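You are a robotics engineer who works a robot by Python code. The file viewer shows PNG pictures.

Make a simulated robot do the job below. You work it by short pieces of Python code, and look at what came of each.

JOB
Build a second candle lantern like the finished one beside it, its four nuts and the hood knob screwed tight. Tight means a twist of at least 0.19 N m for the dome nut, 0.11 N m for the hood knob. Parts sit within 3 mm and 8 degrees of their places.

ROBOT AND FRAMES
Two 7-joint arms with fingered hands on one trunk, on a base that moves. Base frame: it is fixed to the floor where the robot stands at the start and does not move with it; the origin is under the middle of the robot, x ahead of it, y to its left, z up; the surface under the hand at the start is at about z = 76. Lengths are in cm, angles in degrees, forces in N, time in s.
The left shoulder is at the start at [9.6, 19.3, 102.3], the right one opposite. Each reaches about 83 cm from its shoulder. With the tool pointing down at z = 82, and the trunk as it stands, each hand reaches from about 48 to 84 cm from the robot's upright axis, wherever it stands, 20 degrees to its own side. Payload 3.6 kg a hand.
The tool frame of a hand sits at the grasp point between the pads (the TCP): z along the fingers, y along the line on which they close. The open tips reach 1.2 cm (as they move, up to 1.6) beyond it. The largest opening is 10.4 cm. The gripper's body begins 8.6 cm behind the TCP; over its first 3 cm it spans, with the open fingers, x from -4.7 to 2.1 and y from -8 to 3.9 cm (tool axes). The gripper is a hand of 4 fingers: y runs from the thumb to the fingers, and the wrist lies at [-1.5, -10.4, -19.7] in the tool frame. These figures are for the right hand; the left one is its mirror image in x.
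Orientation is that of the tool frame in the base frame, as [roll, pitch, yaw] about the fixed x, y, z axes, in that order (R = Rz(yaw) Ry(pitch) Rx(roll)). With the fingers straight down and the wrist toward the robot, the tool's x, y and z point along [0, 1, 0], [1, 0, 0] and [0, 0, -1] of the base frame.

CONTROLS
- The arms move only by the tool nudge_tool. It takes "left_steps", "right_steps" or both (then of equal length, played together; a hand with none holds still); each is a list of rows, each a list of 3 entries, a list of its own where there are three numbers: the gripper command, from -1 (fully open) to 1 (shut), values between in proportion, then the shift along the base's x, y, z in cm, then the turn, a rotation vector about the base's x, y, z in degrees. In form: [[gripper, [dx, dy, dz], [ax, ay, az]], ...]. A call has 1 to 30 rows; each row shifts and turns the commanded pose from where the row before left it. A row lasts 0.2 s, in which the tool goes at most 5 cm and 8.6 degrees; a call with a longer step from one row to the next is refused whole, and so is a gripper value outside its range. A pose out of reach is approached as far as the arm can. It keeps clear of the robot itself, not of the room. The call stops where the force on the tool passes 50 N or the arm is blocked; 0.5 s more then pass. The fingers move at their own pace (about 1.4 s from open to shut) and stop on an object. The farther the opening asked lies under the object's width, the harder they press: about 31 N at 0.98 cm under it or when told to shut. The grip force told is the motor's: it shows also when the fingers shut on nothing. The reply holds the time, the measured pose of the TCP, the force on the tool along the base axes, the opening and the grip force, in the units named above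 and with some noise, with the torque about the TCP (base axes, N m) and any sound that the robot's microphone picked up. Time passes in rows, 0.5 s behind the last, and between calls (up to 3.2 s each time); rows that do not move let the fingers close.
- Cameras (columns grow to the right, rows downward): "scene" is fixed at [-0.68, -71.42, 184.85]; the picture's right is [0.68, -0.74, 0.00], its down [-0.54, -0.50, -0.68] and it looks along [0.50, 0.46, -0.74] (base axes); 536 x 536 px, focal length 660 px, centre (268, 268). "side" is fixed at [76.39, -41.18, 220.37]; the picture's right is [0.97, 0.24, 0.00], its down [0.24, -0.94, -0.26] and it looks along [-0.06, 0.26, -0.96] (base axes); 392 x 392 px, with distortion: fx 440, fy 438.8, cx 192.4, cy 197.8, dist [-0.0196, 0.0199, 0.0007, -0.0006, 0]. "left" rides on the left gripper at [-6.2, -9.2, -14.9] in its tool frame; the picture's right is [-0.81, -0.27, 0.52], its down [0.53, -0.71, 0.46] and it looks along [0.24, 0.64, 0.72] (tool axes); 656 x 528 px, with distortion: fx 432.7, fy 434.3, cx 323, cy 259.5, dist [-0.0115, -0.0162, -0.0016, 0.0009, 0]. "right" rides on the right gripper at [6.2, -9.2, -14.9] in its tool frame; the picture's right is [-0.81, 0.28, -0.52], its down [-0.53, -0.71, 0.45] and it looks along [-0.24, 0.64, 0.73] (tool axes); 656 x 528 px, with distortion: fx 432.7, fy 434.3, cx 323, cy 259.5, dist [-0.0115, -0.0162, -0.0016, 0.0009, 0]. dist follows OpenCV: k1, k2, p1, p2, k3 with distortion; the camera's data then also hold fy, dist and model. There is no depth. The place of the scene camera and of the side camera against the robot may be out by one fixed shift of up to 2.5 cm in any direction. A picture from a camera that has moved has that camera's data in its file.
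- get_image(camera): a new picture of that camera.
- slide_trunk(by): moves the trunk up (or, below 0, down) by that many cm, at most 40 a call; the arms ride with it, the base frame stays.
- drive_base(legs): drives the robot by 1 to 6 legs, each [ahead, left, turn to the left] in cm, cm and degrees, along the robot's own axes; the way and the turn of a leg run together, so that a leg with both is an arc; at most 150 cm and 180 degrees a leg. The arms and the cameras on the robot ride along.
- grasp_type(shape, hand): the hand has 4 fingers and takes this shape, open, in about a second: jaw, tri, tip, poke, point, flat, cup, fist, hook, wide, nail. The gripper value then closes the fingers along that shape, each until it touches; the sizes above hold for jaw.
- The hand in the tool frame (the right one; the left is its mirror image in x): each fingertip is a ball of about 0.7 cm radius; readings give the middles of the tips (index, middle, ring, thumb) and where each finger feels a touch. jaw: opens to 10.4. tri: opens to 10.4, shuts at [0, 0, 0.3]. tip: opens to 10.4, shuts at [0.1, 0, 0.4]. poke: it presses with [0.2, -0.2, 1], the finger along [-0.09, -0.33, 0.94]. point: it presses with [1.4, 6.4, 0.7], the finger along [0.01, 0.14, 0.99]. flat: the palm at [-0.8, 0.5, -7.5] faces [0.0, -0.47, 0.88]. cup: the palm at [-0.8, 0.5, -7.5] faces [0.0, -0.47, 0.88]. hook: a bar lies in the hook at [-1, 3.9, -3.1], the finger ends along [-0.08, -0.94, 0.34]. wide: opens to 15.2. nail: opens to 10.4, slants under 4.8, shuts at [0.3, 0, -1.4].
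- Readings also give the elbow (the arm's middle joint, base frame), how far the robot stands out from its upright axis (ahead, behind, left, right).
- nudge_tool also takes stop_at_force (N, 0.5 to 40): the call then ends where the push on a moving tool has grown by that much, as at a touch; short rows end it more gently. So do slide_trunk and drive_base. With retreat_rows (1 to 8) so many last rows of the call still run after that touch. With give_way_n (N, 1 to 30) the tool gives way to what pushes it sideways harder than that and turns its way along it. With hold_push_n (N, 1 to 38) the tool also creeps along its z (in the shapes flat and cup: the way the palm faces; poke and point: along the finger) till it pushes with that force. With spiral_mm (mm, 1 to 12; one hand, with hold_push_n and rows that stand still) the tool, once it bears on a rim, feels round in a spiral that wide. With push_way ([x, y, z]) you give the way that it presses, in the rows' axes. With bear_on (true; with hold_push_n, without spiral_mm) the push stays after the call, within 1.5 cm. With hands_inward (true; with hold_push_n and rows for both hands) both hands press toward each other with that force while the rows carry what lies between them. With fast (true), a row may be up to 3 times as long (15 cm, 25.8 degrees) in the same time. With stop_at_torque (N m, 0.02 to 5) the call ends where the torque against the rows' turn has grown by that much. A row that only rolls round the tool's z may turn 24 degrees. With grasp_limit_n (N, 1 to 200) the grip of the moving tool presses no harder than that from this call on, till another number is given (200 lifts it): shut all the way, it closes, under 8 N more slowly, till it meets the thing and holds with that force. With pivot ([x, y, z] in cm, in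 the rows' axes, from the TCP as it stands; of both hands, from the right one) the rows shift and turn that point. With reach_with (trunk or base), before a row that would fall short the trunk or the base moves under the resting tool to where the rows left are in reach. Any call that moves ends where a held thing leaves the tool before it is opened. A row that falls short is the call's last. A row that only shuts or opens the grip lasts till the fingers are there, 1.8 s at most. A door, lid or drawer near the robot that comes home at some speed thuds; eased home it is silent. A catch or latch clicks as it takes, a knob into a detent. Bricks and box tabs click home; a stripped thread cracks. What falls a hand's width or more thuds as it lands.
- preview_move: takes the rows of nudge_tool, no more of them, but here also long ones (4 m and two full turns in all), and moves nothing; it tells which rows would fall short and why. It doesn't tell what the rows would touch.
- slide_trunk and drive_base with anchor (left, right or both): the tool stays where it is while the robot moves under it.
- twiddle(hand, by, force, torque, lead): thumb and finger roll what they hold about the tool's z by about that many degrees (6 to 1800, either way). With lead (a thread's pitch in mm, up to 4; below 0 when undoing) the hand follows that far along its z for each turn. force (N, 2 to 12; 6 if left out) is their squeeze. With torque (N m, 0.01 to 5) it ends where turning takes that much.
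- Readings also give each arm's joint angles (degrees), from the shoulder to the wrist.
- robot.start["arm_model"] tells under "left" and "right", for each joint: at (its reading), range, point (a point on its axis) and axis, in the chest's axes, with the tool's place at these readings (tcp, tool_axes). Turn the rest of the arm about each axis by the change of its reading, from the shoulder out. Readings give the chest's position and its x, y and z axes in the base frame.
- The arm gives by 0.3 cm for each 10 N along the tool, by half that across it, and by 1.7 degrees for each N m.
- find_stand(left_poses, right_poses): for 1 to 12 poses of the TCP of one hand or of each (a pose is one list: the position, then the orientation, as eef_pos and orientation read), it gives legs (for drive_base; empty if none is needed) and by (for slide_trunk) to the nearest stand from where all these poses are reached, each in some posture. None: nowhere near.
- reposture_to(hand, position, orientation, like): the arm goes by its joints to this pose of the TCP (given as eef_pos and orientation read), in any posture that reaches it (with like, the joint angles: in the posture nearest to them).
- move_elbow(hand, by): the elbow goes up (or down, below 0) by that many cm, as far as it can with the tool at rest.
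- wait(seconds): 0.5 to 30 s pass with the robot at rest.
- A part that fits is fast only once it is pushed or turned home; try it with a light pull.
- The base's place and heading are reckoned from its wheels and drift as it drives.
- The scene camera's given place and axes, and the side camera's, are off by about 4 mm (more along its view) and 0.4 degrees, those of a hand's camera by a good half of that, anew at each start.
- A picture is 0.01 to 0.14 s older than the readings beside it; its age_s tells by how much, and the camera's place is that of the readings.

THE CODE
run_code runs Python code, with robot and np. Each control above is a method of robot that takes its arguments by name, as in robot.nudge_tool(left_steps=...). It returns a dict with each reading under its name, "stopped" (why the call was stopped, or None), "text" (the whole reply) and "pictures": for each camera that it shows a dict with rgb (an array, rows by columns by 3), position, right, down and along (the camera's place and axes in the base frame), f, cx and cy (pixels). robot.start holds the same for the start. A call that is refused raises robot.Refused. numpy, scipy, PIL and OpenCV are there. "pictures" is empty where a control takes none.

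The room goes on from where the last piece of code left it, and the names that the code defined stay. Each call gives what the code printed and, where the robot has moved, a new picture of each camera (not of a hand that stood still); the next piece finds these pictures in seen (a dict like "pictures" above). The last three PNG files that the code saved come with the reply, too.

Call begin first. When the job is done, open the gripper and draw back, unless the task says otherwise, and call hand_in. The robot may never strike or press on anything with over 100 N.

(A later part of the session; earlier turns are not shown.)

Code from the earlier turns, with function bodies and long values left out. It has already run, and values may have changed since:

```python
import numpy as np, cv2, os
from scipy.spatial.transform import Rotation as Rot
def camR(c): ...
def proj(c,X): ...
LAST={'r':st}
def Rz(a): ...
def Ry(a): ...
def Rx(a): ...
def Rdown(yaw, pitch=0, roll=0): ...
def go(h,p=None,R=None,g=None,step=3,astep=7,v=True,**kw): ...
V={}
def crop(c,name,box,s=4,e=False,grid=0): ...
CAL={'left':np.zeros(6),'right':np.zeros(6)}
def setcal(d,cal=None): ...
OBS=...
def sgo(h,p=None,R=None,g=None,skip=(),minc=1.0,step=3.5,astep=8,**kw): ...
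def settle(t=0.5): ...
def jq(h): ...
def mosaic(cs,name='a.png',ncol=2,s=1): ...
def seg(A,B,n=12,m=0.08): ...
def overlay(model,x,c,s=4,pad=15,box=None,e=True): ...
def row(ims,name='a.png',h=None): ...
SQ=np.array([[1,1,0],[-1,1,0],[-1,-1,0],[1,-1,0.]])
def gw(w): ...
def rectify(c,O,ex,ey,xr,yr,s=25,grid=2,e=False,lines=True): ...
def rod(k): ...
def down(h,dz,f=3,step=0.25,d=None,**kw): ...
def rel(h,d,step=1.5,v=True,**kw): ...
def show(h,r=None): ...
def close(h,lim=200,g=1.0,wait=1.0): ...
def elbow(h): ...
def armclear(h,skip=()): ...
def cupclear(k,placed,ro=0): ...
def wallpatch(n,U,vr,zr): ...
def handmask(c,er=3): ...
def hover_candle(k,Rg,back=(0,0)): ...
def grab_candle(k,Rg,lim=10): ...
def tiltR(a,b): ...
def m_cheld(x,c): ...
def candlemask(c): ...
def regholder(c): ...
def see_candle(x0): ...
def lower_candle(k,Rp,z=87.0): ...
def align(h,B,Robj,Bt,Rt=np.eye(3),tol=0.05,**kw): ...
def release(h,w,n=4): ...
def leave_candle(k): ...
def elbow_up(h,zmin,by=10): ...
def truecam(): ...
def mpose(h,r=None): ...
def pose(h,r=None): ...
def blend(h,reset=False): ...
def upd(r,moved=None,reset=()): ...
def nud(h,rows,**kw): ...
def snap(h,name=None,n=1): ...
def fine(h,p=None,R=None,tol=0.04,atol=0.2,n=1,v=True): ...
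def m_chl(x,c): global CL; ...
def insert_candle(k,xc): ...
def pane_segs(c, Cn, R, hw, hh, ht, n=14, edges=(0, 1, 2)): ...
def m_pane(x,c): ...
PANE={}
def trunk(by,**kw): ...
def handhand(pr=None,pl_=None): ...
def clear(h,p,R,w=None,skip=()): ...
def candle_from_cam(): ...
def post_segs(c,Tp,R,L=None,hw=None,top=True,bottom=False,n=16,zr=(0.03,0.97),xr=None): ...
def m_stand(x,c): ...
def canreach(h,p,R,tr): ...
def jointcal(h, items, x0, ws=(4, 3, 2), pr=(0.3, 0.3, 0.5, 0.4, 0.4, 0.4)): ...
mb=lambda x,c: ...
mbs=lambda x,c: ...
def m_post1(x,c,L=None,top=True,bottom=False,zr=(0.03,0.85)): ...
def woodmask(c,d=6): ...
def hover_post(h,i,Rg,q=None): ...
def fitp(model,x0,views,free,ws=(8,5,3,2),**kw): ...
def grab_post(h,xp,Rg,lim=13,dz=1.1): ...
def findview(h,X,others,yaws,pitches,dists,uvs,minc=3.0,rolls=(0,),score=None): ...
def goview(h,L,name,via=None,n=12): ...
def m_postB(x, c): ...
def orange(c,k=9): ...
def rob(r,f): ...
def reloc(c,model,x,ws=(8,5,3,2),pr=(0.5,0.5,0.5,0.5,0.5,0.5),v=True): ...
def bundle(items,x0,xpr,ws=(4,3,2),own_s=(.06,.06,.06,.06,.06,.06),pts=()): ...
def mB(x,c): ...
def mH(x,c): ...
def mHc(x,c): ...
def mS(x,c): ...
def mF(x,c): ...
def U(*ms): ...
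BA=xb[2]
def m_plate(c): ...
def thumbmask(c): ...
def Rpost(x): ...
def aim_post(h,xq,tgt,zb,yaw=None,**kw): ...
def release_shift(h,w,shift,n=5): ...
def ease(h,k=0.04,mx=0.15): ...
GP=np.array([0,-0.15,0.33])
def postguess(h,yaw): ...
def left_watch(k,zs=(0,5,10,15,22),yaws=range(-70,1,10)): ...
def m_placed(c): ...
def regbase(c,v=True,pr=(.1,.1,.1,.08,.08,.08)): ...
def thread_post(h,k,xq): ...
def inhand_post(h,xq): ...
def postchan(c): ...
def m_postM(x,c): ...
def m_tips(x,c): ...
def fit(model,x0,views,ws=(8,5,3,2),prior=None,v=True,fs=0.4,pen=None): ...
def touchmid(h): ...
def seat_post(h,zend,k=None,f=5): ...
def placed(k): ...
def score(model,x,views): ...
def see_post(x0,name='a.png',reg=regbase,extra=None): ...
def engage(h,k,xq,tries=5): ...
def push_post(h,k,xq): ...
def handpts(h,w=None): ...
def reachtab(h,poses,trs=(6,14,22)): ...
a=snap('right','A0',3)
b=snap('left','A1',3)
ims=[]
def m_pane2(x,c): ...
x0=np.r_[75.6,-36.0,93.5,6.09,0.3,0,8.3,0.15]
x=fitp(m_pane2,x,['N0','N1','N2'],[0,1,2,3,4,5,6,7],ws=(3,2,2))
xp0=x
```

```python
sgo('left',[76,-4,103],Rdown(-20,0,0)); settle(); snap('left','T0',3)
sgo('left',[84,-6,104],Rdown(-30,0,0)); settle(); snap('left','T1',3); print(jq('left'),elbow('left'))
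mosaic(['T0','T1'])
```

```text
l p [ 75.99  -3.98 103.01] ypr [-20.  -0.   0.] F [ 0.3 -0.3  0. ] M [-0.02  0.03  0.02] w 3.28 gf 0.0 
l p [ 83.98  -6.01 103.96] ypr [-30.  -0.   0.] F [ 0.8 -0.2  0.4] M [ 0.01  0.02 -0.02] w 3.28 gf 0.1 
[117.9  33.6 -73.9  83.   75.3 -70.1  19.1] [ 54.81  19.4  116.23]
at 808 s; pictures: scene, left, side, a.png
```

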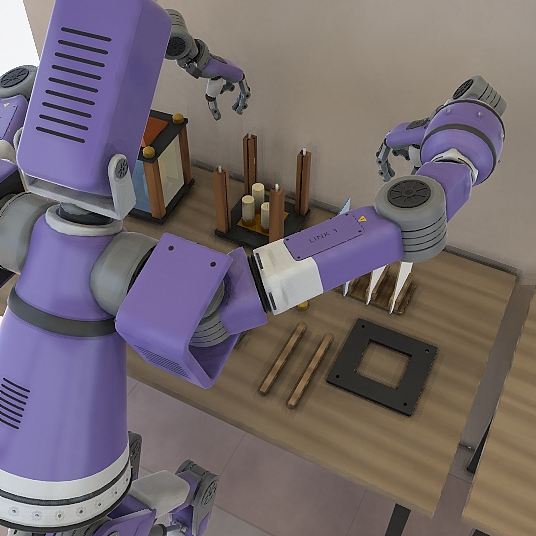

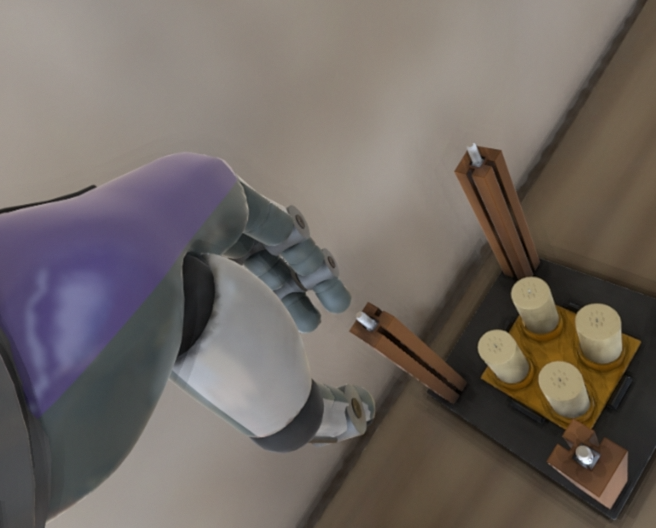

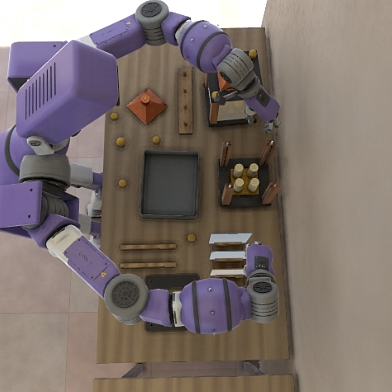

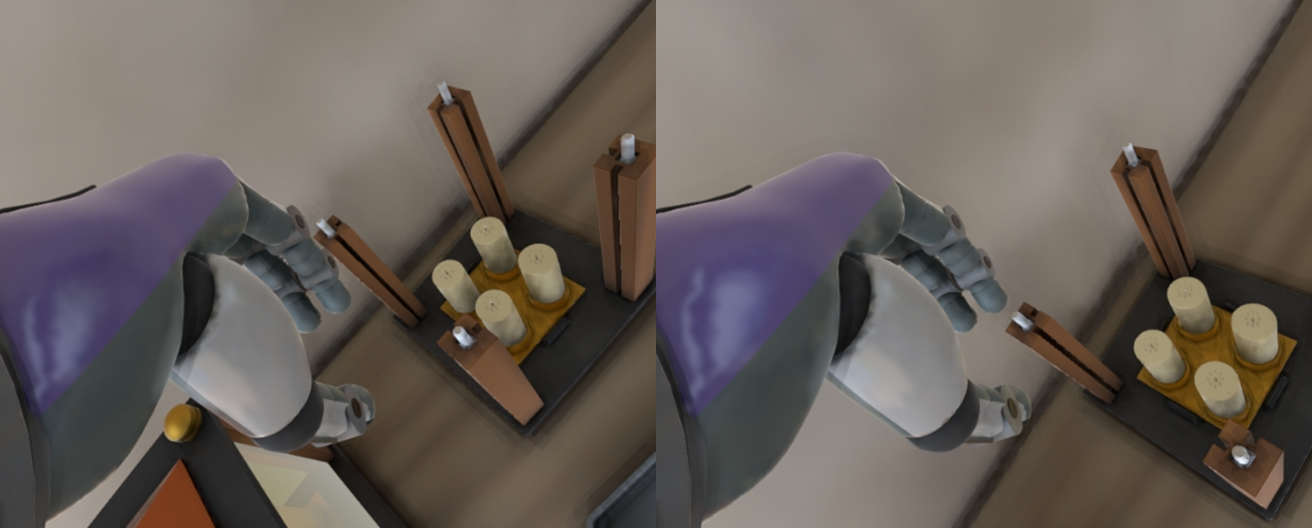

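```python
PK=('FL','FR','BL','BR'); SG={'FL':(-1,1),'FR':(-1,-1),'BL':(1,1),'BR':(1,-1)}
def ptop(c,k,u,v,a,z,hw=1.2,g=0.21,gd=0.55,L=9,n=9):
    R=Rz(a); Tp=np.array([u,v,z]); cp=np.array(c['position']); out=[]; T0=np.r_[rod(k),94.5]
    Nn=[(SQ[i]+SQ[(i+1)%4])/2 for i in range(4)]
    vis=[(cp-T0)@Nn[i]>1.2 for i in range(4)]; Q=Tp+SQ@R.T*hw; dn=np.array([0,0,-1.])
    for i in range(4):
        if vis[i]!=vis[i-1]: out.append((seg(Q[i]+dn*0.3,Q[i]+dn*L,n,0),'edge','rgb'))
        grooved=Nn[i][:2]@np.array(SG[k])<0
        A,B=Q[i],Q[(i+1)%4]; M=(A+B)/2; t=(B-A)/(2*hw); nn=R@Nn[i]
        if not vis[i]:
            if grooved: out+=[(seg(A,M-t*g,2,0.3),'edge','rgb'),(seg(M+t*g,B,2,0.3),'edge','rgb')]
            else: out.append((seg(A,B,5,0.12),'edge','rgb'))
        if grooved:
            for s in(1,-1):
                out.append((seg(M+s*t*g,M+s*t*g-nn*gd,2,0.3),'edge','log'))
                d=cp-T0
                if vis[i] and abs(d@Nn[i])/np.linalg.norm(d[:2])>0.45: out.append((seg(M+s*t*g+dn*0.4,M+s*t*g+dn*L,n,0),'edge','log'))
    return out
def m_pt(x,c,ks=PK):
    out=[]
    for k in ks:
        i=PK.index(k); out+=ptop(c,k,*x[3*i:3*i+3],x[12],x[13],x[14])
    return out
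XP=np.r_[np.concatenate([np.r_[rod(k),BA] for k in PK]),94.5,1.2,0.21]
names=['A1','T0','T1','A0','N0','N1','N2']
for n in names: thumbmask(V[n])
cal,XP1=bundle([(n,m_pt) for n in names],XP,[.3,.3,3]*4+[.3,.05,.05],ws=(5,4,3,2,2))
row([overlay(m_pt,XP1,'T0',3,box=[300,70,656,400]),overlay(m_pt,XP1,'T1',3,box=[330,130,656,528])],h=900)
```

```text
left [-0.08 -0.25  0.1  -0.07  0.01  0.05] [0.12 0.11 0.17 0.11 0.11 0.13]
right [ 0.06 -0.03 -0.38  0.11 -0.05  0.3 ] [0.13 0.15 0.19 0.12 0.12 0.11]
x [ 75.51  -8.52  -0.25  75.59 -22.03   2.18  89.04  -8.44   1.14  89.13 -21.98   0.95  94.54   1.2    0.18]
A1 [ 0.01 -0.01 -0.01 -0.02 -0.03  0.01] 165 170
T0 [-0.02 -0.01 -0.   -0.    0.01 -0.01] 178 192
T1 [0.01 0.01 0.02 0.02 0.02 0.  ] 146 157
A0 [ 0.    0.05 -0.01  0.05 -0.02  0.  ] 137 154
N0 [-0.02 -0.03 -0.   -0.03  0.02  0.  ] 81 91
N1 [ 0.01 -0.01  0.   -0.   -0.01 -0.  ] 65 69
N2 [ 0.01 -0.    0.   -0.01  0.    0.01] 124 138
at 808 s; pictures: a.png
```

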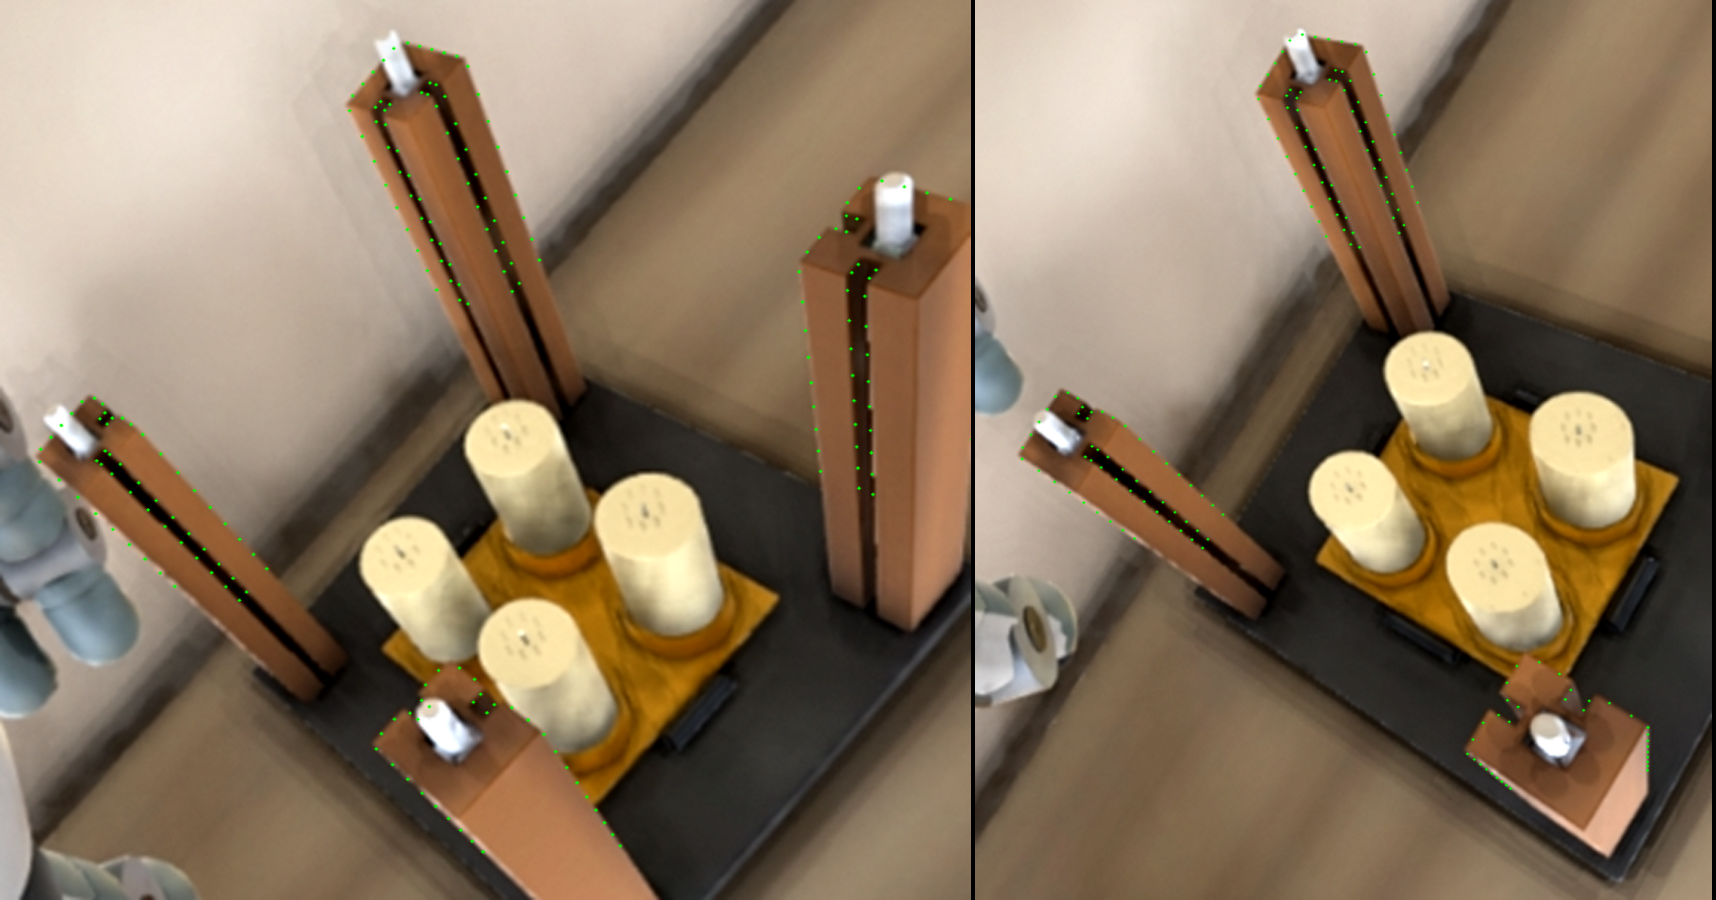

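```python
CAL.update(cal); XP=XP1.copy(); print(GP)
for n in('N0','N1','N2'): setcal(V[n])
xp0=fitp(m_pane2,xp0,['N0','N1','N2'],[0,1,2,3,4,5,6,7],ws=(3,2,2))
OBS.pop('panes')
for i in range(4): OBS[f'pane{i}']=(69.5,81.7,PANE[i][1]-0.2,PANE[i][1]+0.2,76,93.7)
sgo('left',[76,0,104],Rdown(-20,0,0))
def hover_pane(i,x,Rg):
    sgo('right',np.r_[x[:2],98]-Rg@GP,Rg,g=gw(2.2),step=2.5); settle(); thumbmask(snap('right','C0',2))
    x=fitp(m_pane2,x,['C0'],[0,1,4,5],ws=(8,5,3,2),prior=[1,1,3,1])
    sgo('right',np.r_[x[:2],95.4]-Rg@GP,Rg,step=1.5,skip=(f'pane{i}',),minc=0.3); settle(); thumbmask(snap('right','C1',2))
    x=fitp(m_pane2,x,['C1'],[0,1,4,5],ws=(5,3,2),prior=[1,1,3,1])
    row([overlay(m_pane2,x,n,3,20) for n in('C0','C1')],h=500); return x
Rg=Rdown(90); xp=hover_pane(0,xp0,Rg)
print(clear('right',np.r_[xp[:2],xp[2]-2.5]-Rg@GP,Rg,skip=('pane0',)))
```

```text
[ 0.   -0.15  0.33]
fit [ 75.72 -35.94  93.74   6.03  -0.15   0.32   8.5    0.15] inliers ['40/44', '56/56', '25/60'] med 0.22
l p [ 75.99   0.03 104.  ] ypr [-20.  -0.   0.] F [0.3 0.4 0. ] M [ 0.02 -0.01  0.01] w 3.28 gf 0.1 
r p [ 75.69 -35.85  98.34] ypr [90.  -0.1 -0.1] F [ 0.8 -0.4 -0.8] M [-0.01 -0.02 -0.01] w 2.19 gf 0.0 
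fit [ 75.61 -35.86  -0.25   0.4 ] inliers ['47/47'] med 0.13
r p [ 75.6  -35.75  95.73] ypr [90.  -0.  -0.1] F [-0.2  0.1  0.5] M [ 0.02 -0.01 -0.04] w 2.19 gf 0.1 
fit [ 75.69 -35.91  -0.29   0.47] inliers ['43/43'] med 0.11
(1.4, 'pane1')
at 812 s; pictures: scene, right, left, side, a.png
```

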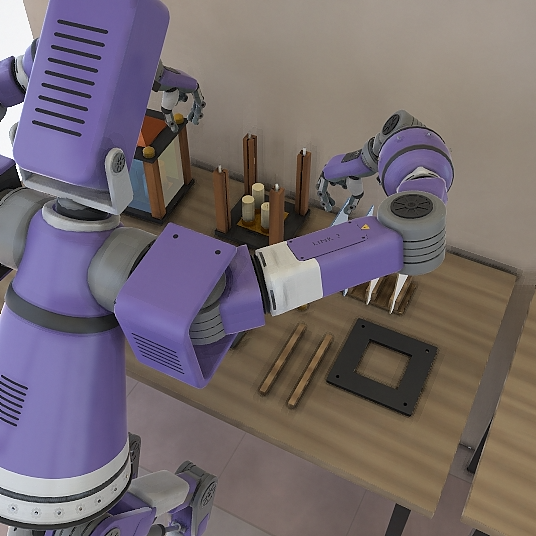

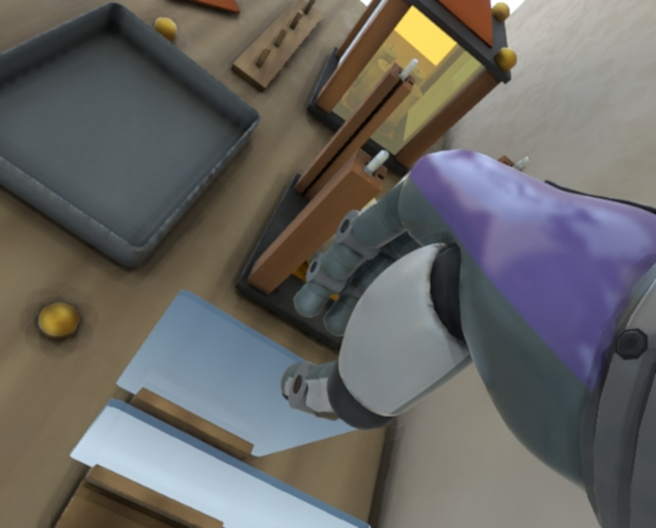

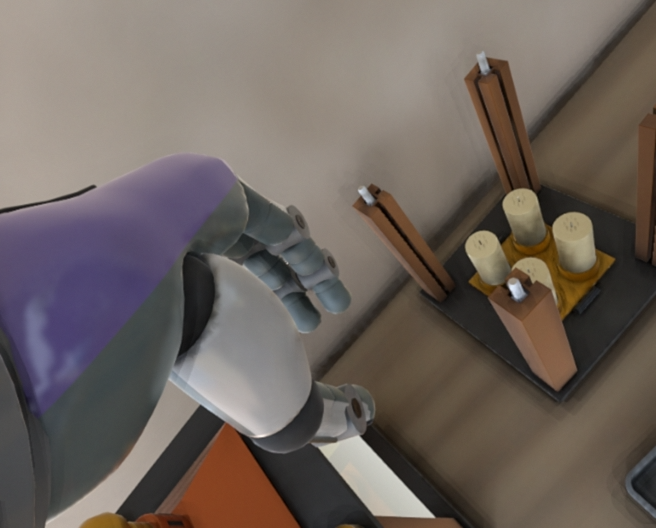

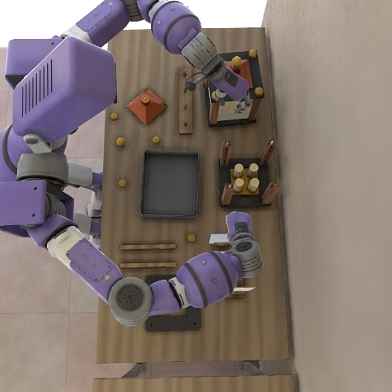

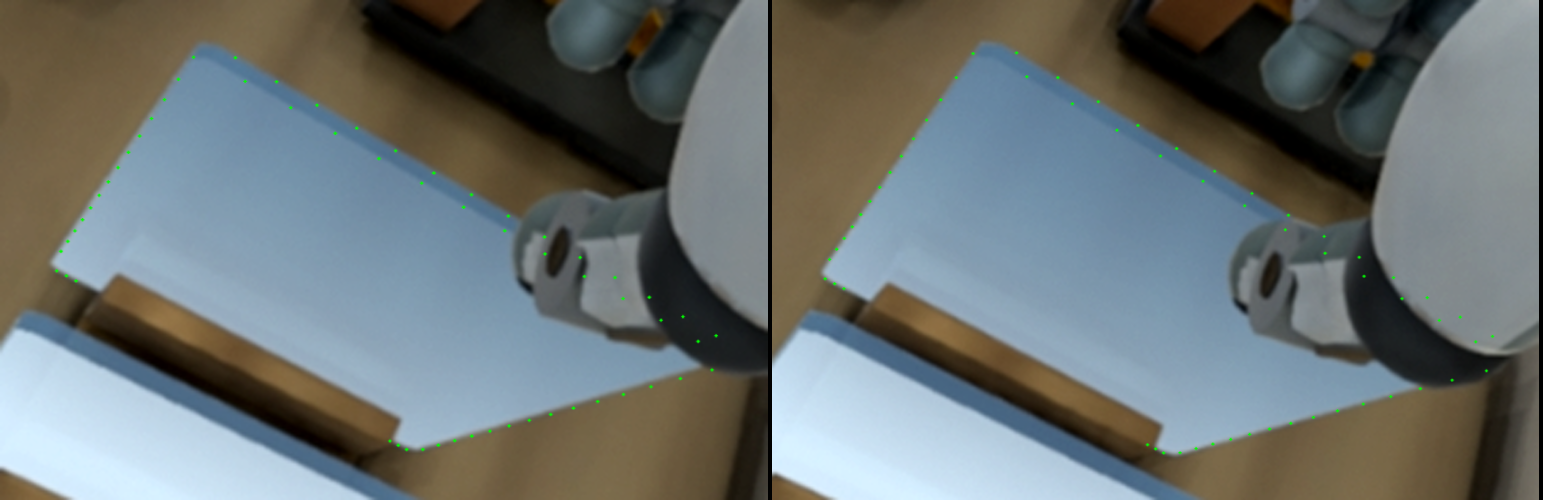

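```python
def grab_pane(i,xp,Rg,lim=13,dz=2.4):
    h='right'; fine(h,np.r_[xp[:2],95.2]-Rg@GP,Rg,v=False)
    r=go(h,np.r_[xp[:2],xp[2]-dz]-Rg@GP,Rg,step=0.4,stop_at_force=3)
    if r['stopped']: return False
    close(h,lim); r=down(h,4,5,0.3,d=[0,0,1]); 
    if r['stopped']: return False
    OBS.pop(f'pane{i}'); return True
ok=grab_pane(0,xp,Rg); settle(1.0); show('right'); print(LAST['r']['right_fingertips'])
```

```text
r p [ 75.71 -35.72  91.63] ypr [90.  0.  0.] F [-0.2 -0.6  0.3] M [-0.02 -0.04  0.01] w 2.19 gf 0.1 
r p [ 75.71 -35.72  91.63] ypr [90.  0.  0.] F [ 0.   0.1 -0.1] M [-0.02 -0.    0.01] w 0.0 gf 13.2 touch [[0.95, 0.14, 0.39], [-0.79, 0.14, 0.27], None, [0.03, -0.18, 0.35]]
r p [ 75.71 -35.74  95.64] ypr [90.   0.1  0. ] F [ 0.1 -0.5 -1.9] M [ 0.01 -0.03 -0.03] w 0.0 gf 12.9 touch [[0.8, -0.02, 0.4], [-0.77, 0.02, 0.32], None, [0.04, -0.16, 0.3]]
r p [ 75.71 -35.74  95.64] ypr [90.   0.1  0. ] F [-0.1  0.2 -1.4] M [ 0.   -0.02  0.  ] w 0.0 gf 13.4 touch [[0.88, -0.03, 0.44], [-0.81, 0.1, 0.38], None, [0.06, -0.24, 0.24]]
[[0.9, 0.54, 0.4], [-0.77, 0.63, 0.45], [-2.52, -0.46, -6.61], [0.02, -0.68, 0.27]]
at 822 s; pictures: scene, right, side
```

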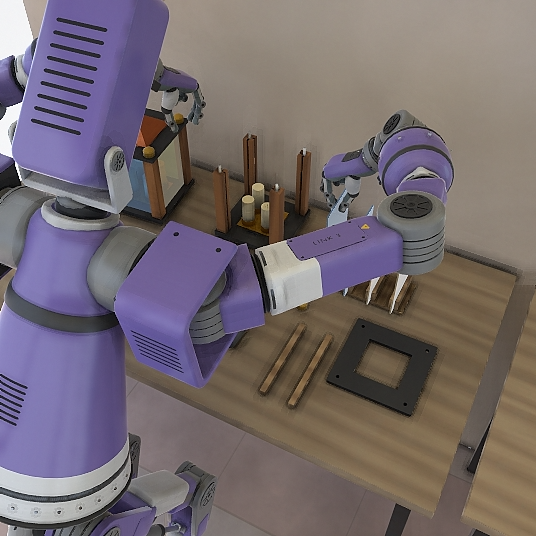

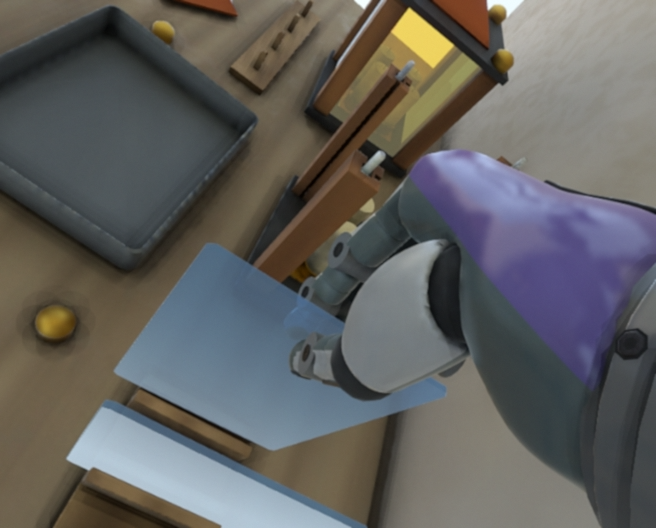

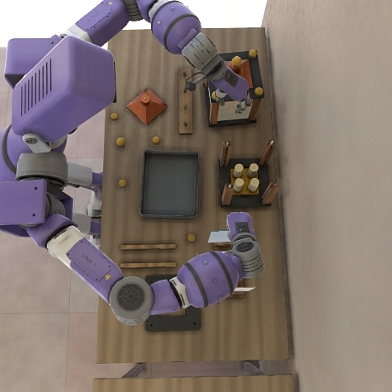

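```python
PHW,PHH,PHT=6.025,8.42,0.15
def Rpane(x): return Rz(x[3])@Rx(x[4])@Ry(x[5])
def m_ph(x,c,edges=(0,1,2,3)):
    R=Rpane(x); Cn=np.array(x[:3])+R[:,2]*PHH
    xr=c.get('xref',x); Rr=Rpane(xr); Cr=np.array(xr[:3])+Rr[:,2]*PHH; cp=np.array(c['position']); side=np.sign((cp-Cr)@Rr[:,1]); out=[]
    for e in edges:
        i,sg,j,L,D={0:(2,1,0,PHW,PHH),1:(0,1,2,PHH,PHW),2:(0,-1,2,PHH,PHW),3:(2,-1,0,PHW,PHH)}[e]
        vis=(cp-(Cr+Rr[:,i]*sg*D))@(Rr[:,i]*sg)>0
        m=Cn+R[:,i]*sg*D+R[:,1]*PHT*(-side if vis else side)
        out.append((seg(m-R[:,j]*L,m+R[:,j]*L,24 if e==3 else 16,0.03),'edge','rgb'))
    return out
def pane_in(h,x):
    p,R=pose(h); return R.T@(np.array(x[:3])-p),R.T@Rpane(x)
def pane_out(h,ih,a0=0):
    p,R=pose(h); Rp=R@ih[1]; e=Rot.from_matrix(Rp).as_euler('ZXY',degrees=True); return np.r_[p+R@ih[0],e]
rel('right',[0,0,17],1.5); settle(1.0)
p,R=pose('right'); x=np.r_[p[0],p[1]-0.1,p[2]-14.75,0,0,0]
for t in range(5):
    c=thumbmask(snap('right','C0',1)); x=fitp(m_ph,x,['C0'],[0,1,2,3,4,5],ws=(8,5,3,2),prior=[2,2,2,5,5,5]); settle(1.0)
row([overlay(m_ph,x,'C0',3,20)],h=600)
```

```text
r p [ 75.7  -35.73 112.7 ] ypr [90.   0.1  0.1] F [ 0.   0.8 -1.1] M [ 0.    0.05 -0.02] w 0.0 gf 13.3 touch [[0.93, -0.05, 0.45], [-0.83, 0.05, 0.38], None, [0.1, -0.22, 0.29]]
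fit [ 74.9  -36.49  98.02  -0.63  -2.3    2.76] inliers ['53/54'] med 0.05
fit [ 74.99 -36.44  98.01   0.13  -2.14   2.39] inliers ['53/54'] med 0.05
fit [ 74.99 -36.44  98.02   0.13  -2.14   2.39] inliers ['54/54'] med 0.06
fit [ 74.98 -36.44  98.     0.14  -2.15   2.4 ] inliers ['54/54'] med 0.05
fit [ 75.   -36.5   98.04   0.4   -2.31   2.37] inliers ['52/53'] med 0.06
at 831 s; pictures: scene, right, side, a.png
```

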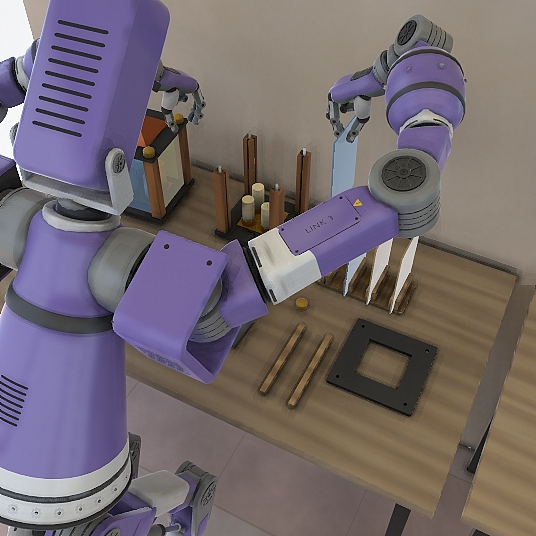

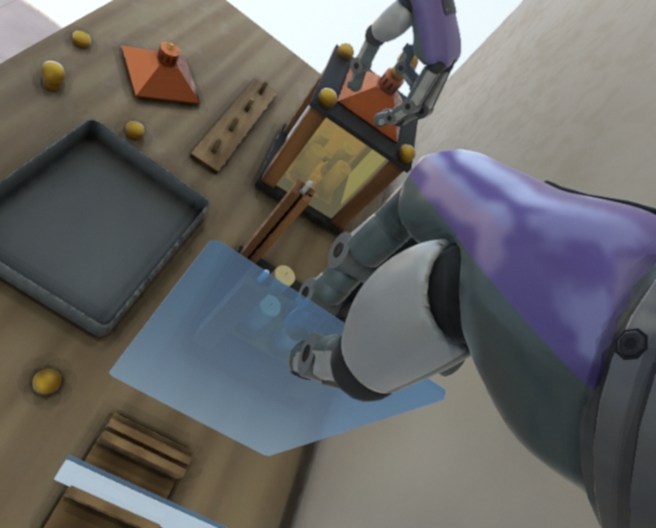

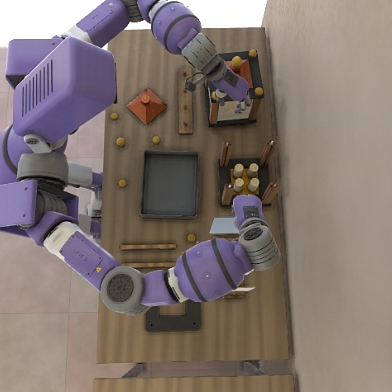

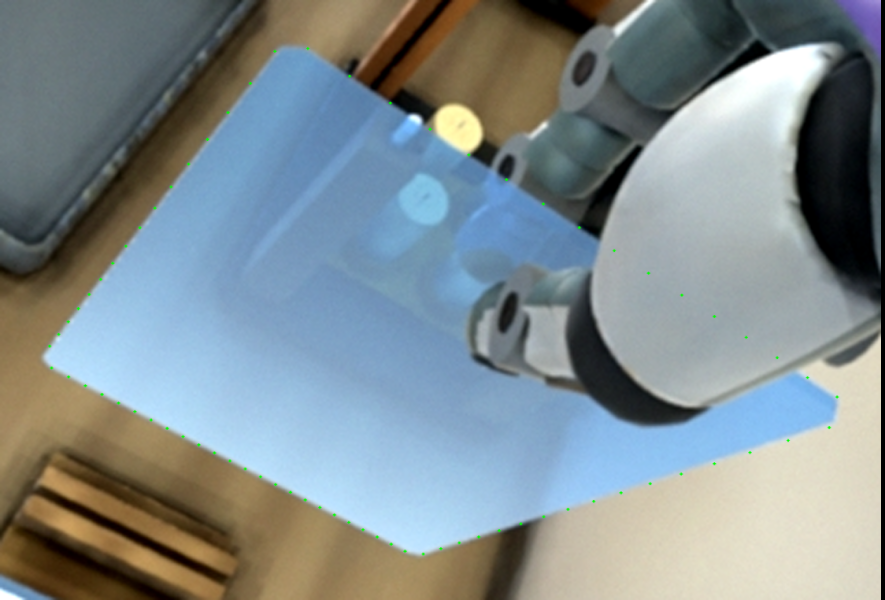

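```python
SIDE={'B':('BL','BR',-90),'F':('FL','FR',-90),'R':('FR','BR',0),'L':('FL','BL',0)}
def groove(s):
    k1,k2,a0=SIDE[s]; d=Rz(a0)[:,0]; g=[]
    for k,sg in((k1,1),(k2,-1)):
        i=PK.index(k); g.append(XP[3*i:3*i+2]+(Rz(XP[3*i+2])@d*sg)[:2])
    w=g[1]-g[0]; return (g[0]+g[1])/2,np.degrees(np.arctan2(w[1],w[0])),np.linalg.norm(w)+0.7
for s in SIDE: print(s,groove(s))
def pane_pose(h,ih,q,z,a,ln=0,tp=0):
    Rp=Rz(a)@Rx(ln)@Ry(tp); R=Rp@ih[1].T; return np.r_[q,z]-R@ih[0],R
ih=pane_in('right',x); q,a,_=groove('B')
sgo('right',*pane_pose('right',ih,(82,-22),98.3,-70),step=2,astep=4)
sgo('right',*pane_pose('right',ih,q,97.6,a),step=1.5,astep=4); settle(1.0)
print(clear('right',*pose('right')),jq('right'),elbow('right'))
a_=snap('right','C2',2); b_=snap('left','Q3',2); mosaic(['C2','Q3'])
```

```text
B (array([ 89.09, -15.21]), np.float64(-89.76446714855187), np.float64(12.242898941765002))
F (array([ 75.53, -15.28]), np.float64(-89.73899443530439), np.float64(12.208590549773657))
R (array([ 82.36, -21.99]), np.float64(-0.038393712724067094), np.float64(12.237721877329202))
L (array([82.28, -8.49]), np.float64(0.3284029663570519), np.float64(12.239501544268363))
r p [ 82.18 -22.01 113.  ] ypr [19.6  2.4 -2.2] F [ 0.3  0.1 -2.6] M [-0.01  0.   -0.03] w 0.0 gf 13.5 touch [[0.88, -0.03, 0.42], [-0.92, -0.04, 0.28], None, [-0.06, -0.36, 0.33]]
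r p [ 89.25 -15.27 112.3 ] ypr [-0.1  2.4 -2.2] F [-0.3  0.6 -1.3] M [-0.02 -0.    0.04] w 0.0 gf 12.8 touch [[0.87, 0.01, 0.36], [-0.87, 0.09, 0.45], None, [-0.02, -0.24, 0.29]]
(1.3, 'wall') [ 145.2    6.3 -113.1   56.7   91.7  -64.4   51.9] [ 55.88 -34.58 129.95]
at 838 s; pictures: scene, right, side, a.png
```

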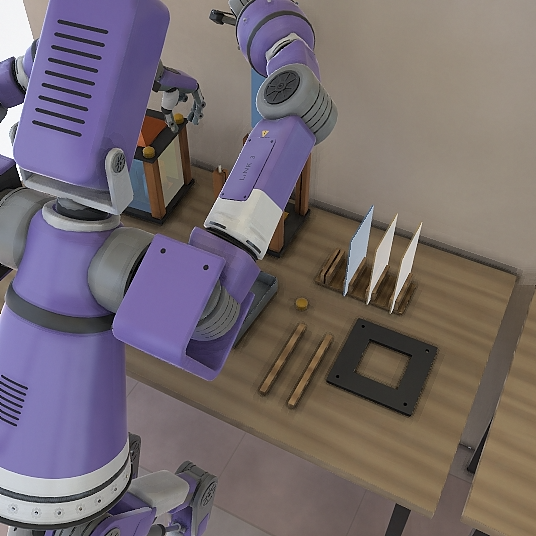

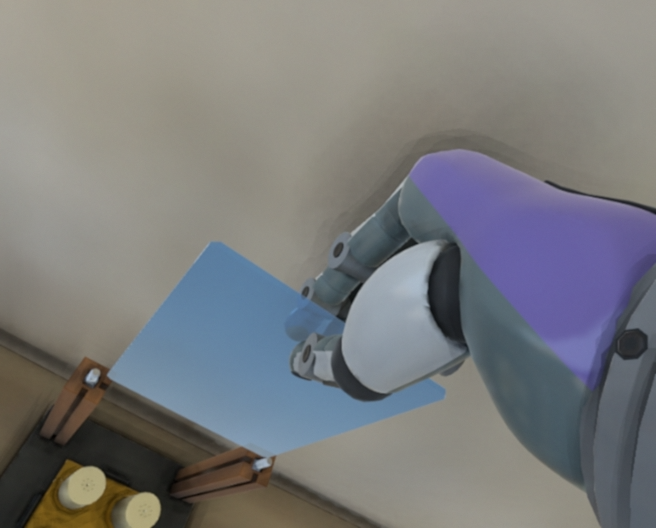

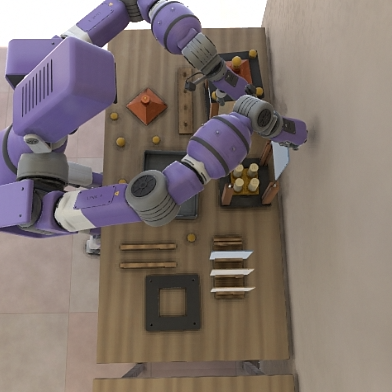

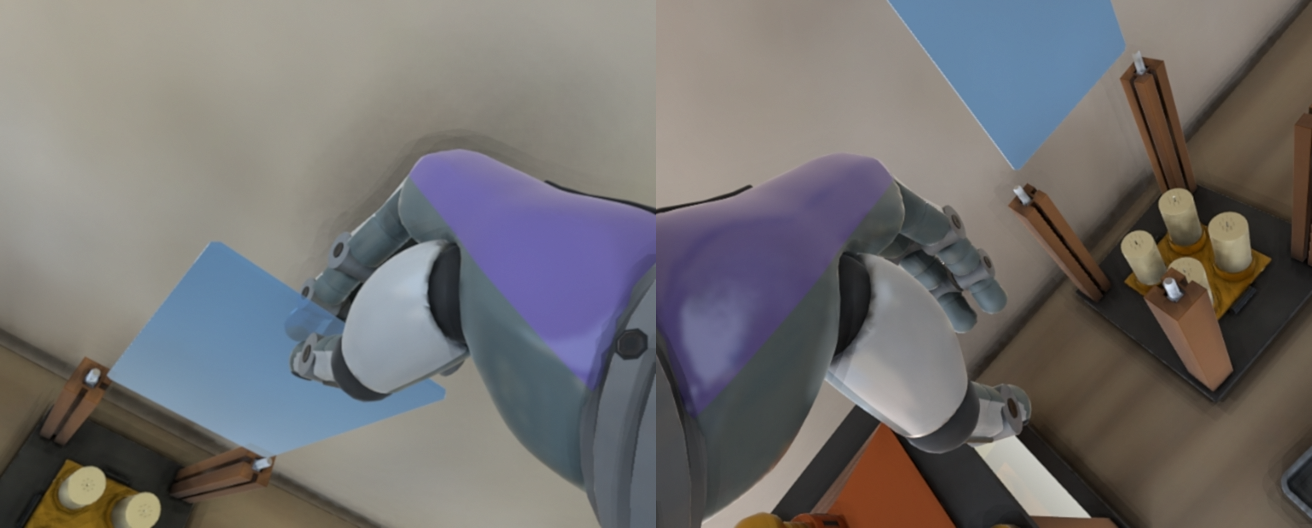

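```python
def panemask(c,x,d=2):
    R=Rpane(x); Q=np.array(x[:3])+np.array([[-PHW,0,0],[PHW,0,0],[PHW,0,2*PHH],[-PHW,0,2*PHH]])@R.T
    P=np.vstack([np.linspace(Q[i],Q[(i+1)%4],8) for i in range(4)]); ok=(P-c['position'])@np.array(c['along'])>3; Y=(P-c['position'])@camR(c).T; ok&=np.hypot(Y[:,0],Y[:,1])/Y[:,2]<1.3
    m=np.zeros(c['rgb'].shape[:2],np.uint8); cv2.fillConvexPoly(m,cv2.convexHull(proj(c,P[ok]).round().astype(np.int32)),1)
    return cv2.dilate(m,np.ones((2*d+1,2*d+1),np.uint8))>0
def pane_err(s,x,v=True):
    q,a,_=groove(s); Rg_=Rz(a); R=Rpane(x); out=[]
    for sg in(-1,1): out.append(Rg_.T@(np.array(x[:3])+sg*PHW*R[:,0]-np.r_[q,XP[12]])-[sg*PHW,0,0])
    out=np.array(out)
    if v: print(SIDE[s][0],out[0].round(2),SIDE[s][1],out[1].round(2),'(along, across, height)')
    return out
def see_pane(s,x0,name='a.png',ws=(8,5,3,2),n=1):
    b=snap('left','Q3',n); a=snap('right','C2',n); x=np.array(x0,float)
    for c in(a,b): thumbmask(c)
    x=fitp(m_ph,x,[a],[0,1,2,3,4,5],ws=ws,prior=[2,2,2,5,5,5],v=False)
    for c in(a,b):
        hm=c['mask'].copy(); c['mask']=hm|panemask(c,x)
        reloc(c,lambda y,cc:m_pt(XP,cc)+m_plate(cc)*0,0,ws=(3,2,2),pr=(.07,.07,.07,.06,.06,.06),v=False); c['mask']=hm
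    x1=fitp(m_ph,x,[a],[0,1,2,3,4,5],ws=(3,2),prior=[2,2,2,5,5,5],v=False)
    x=fitp(m_ph,x1,[a,b],[0,1,2,3,4,5],ws=(4,2,2),prior=[2,2,2,5,5,5])
    print('reg',a['nreg'],b['nreg'],'right only',pane_err(s,x1,False)[:,1].round(2)); pane_err(s,x)
    if name:
        ims=[]
        for c in(a,b):
            for sg in(-1,1):
                uv=proj(c,x[:3]+sg*PHW*Rpane(x)[:,0])[0]; 
                if 0<uv[0]<656 and 0<uv[1]<528:
                    ims.append(overlay(lambda y,cc:m_ph(y,cc),x,c,6,box=[int(max(0,uv[0]-30)),int(max(0,uv[1]-30)),int(uv[0]+30),int(uv[1]+30)]))
        row(ims,name)
    return x
def aim_pane(s,x,z,tp=0,ln=0,off=(0,0),**kw):
    q,a,_=groove(s); q=q+(Rz(a)@np.r_[off,0])[:2]; ih=pane_in('right',x); p,R=pane_pose('right',ih,q,z,a,ln,tp)
    fine('right',p,R,tol=0.02,atol=0.1,v=False); return pane_out('right',ih)
x=see_pane('B',pane_out('right',ih))
x=aim_pane('B',x,97.0); x=see_pane('B',x)
e=pane_err('B',x,False)
if np.abs(e[:,0]).max()<0.2:
    x=aim_pane('B',x,94.95); x=see_pane('B',x); settle(1); x=see_pane('B',x)
```

```text
fit [ 88.91 -15.06  97.51 -89.33  -0.67   0.47] inliers ['52/52', '29/41'] med 0.14
reg 101 140 right only [-0.2  -0.13]
BL [-0.15 -0.22  3.02] BR [-0.15 -0.13  2.92] (along, across, height)
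fit [ 88.99 -15.28  97.07 -89.61  -0.14  -0.08] inliers ['53/53', '37/41'] med 0.2
reg 104 140 right only [-0.06 -0.08]
BL [ 0.07 -0.11  2.53] BR [ 0.07 -0.08  2.55] (along, across, height)
fit [ 89.14 -15.3   94.84 -89.75   0.07  -0.01] inliers ['52/53', '41/45'] med 0.16
reg 101 128 right only [0.07 0.05]
BL [0.09 0.05 0.3 ] BR [0.09 0.05 0.3 ] (along, across, height)
fit [ 89.08 -15.28  94.85 -89.77  -0.13   0.04] inliers ['53/53', '41/46'] med 0.13
reg 102 128 right only [ 0.01 -0.01]
BL [ 0.07 -0.01  0.31] BR [ 0.07 -0.01  0.31] (along, across, height)
at 840 s; pictures: scene, right, side, a.png
```

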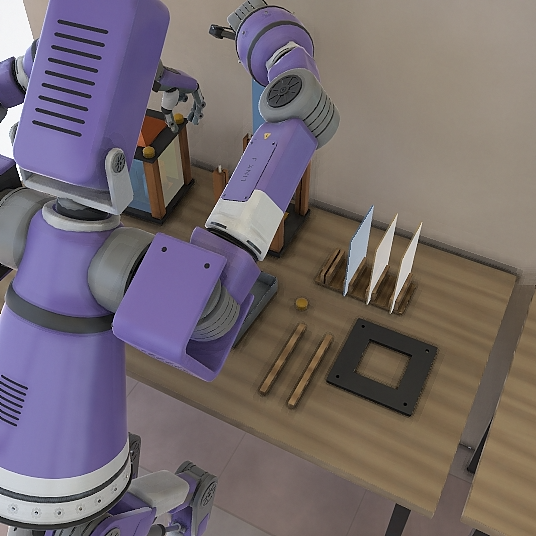

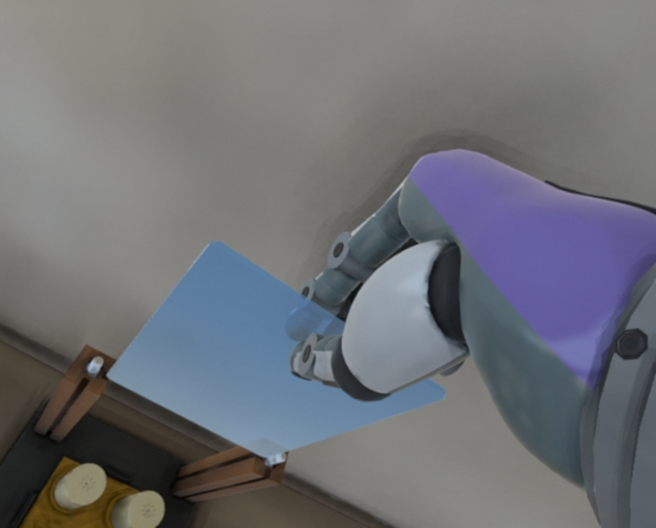

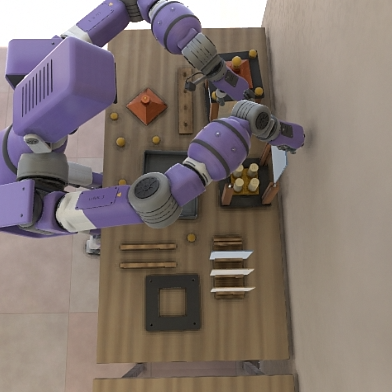

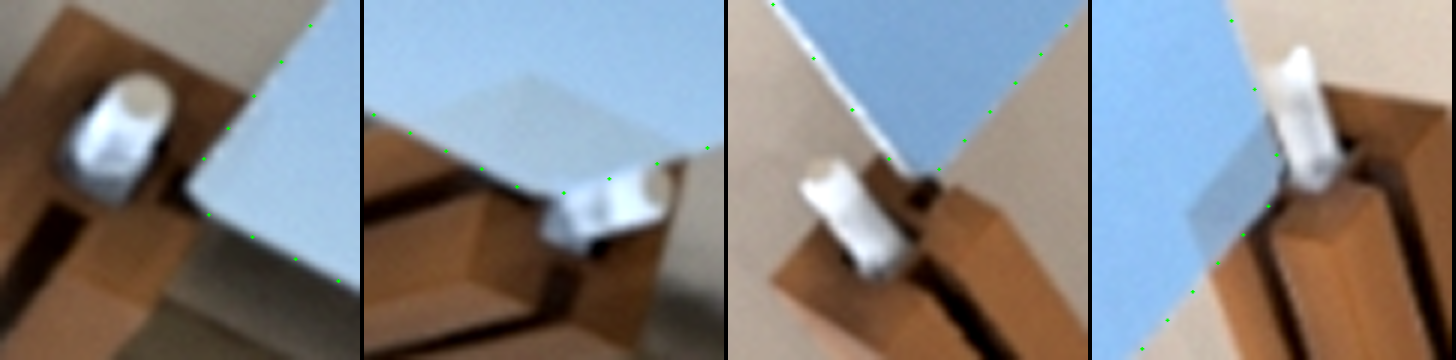

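```python
def engage_pane(s,x,tries=6,off=(0,0)):
    h='right'
    for t in range(tries):
        for it in range(4):
            x=see_pane(s,x,None,ws=(5,3,2)); e=pane_err(s,x,False)-np.r_[off,0]
            if np.abs(e[:,1]).max()<0.045 and abs(e[:,0].mean())<0.07 and 0.08<e[:,2].min()<0.45: break
            if e[:,2].min()<0.08:
                ih=pane_in(h,x); rel(h,[0,0,0.3-e[:,2].min()],v=False); x=pane_out(h,ih)
            else: x=aim_pane(s,x,94.8,off=off)
        ih=pane_in(h,x); down(h,e[:,2].max()+0.6,2.0,0.12); x=see_pane(s,pane_out(h,ih),ws=(5,3,2)); e=pane_err(s,x,False)
        if e[:,2].max()<-0.25: return x,True
        ih=pane_in(h,x); rel(h,[0,0,0.3-e[:,2].min()],v=False); x=pane_out(h,ih)
    return x,False
x,ok=engage_pane('B',x,tries=2); print(ok)
```

```text
fit [ 89.07 -15.28  94.85 -89.76  -0.13   0.03] inliers ['53/53', '41/46'] med 0.15
reg 102 127 right only [ 0.01 -0.01]
BL [ 0.07 -0.02  0.32] BR [ 0.07 -0.02  0.31] (along, across, height)
fit [ 89.12 -15.16  94.77 -89.78  -0.09  -0.05] inliers ['52/53', '34/46'] med 0.16
reg 98 126 right only [0.05 0.03]
BL [-0.05  0.03  0.23] BR [-0.05  0.03  0.24] (along, across, height)
   >> stopped in row 6 (right hand): the force on the tool changed by as much as was asked; 
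r p [ 89.18 -15.32 109.27] ypr [-0.7  3.3 -2.6] F [ 0.1  0.8 -0.1] M [-0.    0.02  0.02] w 0.0 gf 12.7 touch [[0.81, -0.09, 0.44], [-1.01, 0.05, 0.4], None, [0.02, -0.26, 0.38]]
fit [ 88.91 -15.24  95.61 -86.96   2.64  -0.79] inliers ['50/51', '15/19'] med 0.14
reg 104 129 right only [-0.49  0.11]
BL [ 0.04 -0.47  0.99] BR [0.02 0.11 1.15] (along, across, height)
fit [ 89.31 -15.32  94.34 -86.71   1.11  -1.44] inliers ['54/55', '37/45'] med 0.21
reg 100 128 right only [-0.13  0.52]
BL [ 0.12 -0.1  -0.35] BR [ 0.1   0.54 -0.04] (along, across, height)
fit [ 89.25 -15.27  94.47 -86.34   0.97  -0.72] inliers ['49/53', '38/46'] med 0.17
reg 106 127 right only [-0.17  0.53]
BL [ 0.07 -0.19 -0.14] BR [0.05 0.52 0.01] (along, across, height)
fit [ 89.45 -15.2   94.86 -86.88   1.25  -0.11] inliers ['48/54', '32/46'] med 0.17
reg 106 132 right only [0.05 0.63]
BL [-0.    0.06  0.31] BR [-0.02  0.66  0.34] (along, across, height)
fit [ 89.12 -15.09  94.79 -89.7    0.18   0.15] inliers ['48/53', '33/46'] med 0.19
reg 97 125 right only [0.04 0.04]
BL [-0.12  0.03  0.27] BR [-0.12  0.04  0.24] (along, across, height)
r p [ 89.24 -15.29 108.82] ypr [-3.7  1.8 -2.7] F [ 0.8 -0.1 -2.5] M [ 0.01  0.02 -0.02] w 0.0 gf 13.1 touch [[0.89, -0.04, 0.37], [-1.0, -0.01, 0.44], None, [-0.03, -0.19, 0.42]]
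fit [ 89.03 -15.19  93.99 -89.77   0.19   0.44] inliers ['47/52', '39/45'] med 0.18
reg 88 121 right only [-0.05 -0.07]
BL [-0.02 -0.06 -0.5 ] BR [-0.02 -0.06 -0.59] (along, across, height)
True
at 848 s; pictures: scene, right, side, a.png
```

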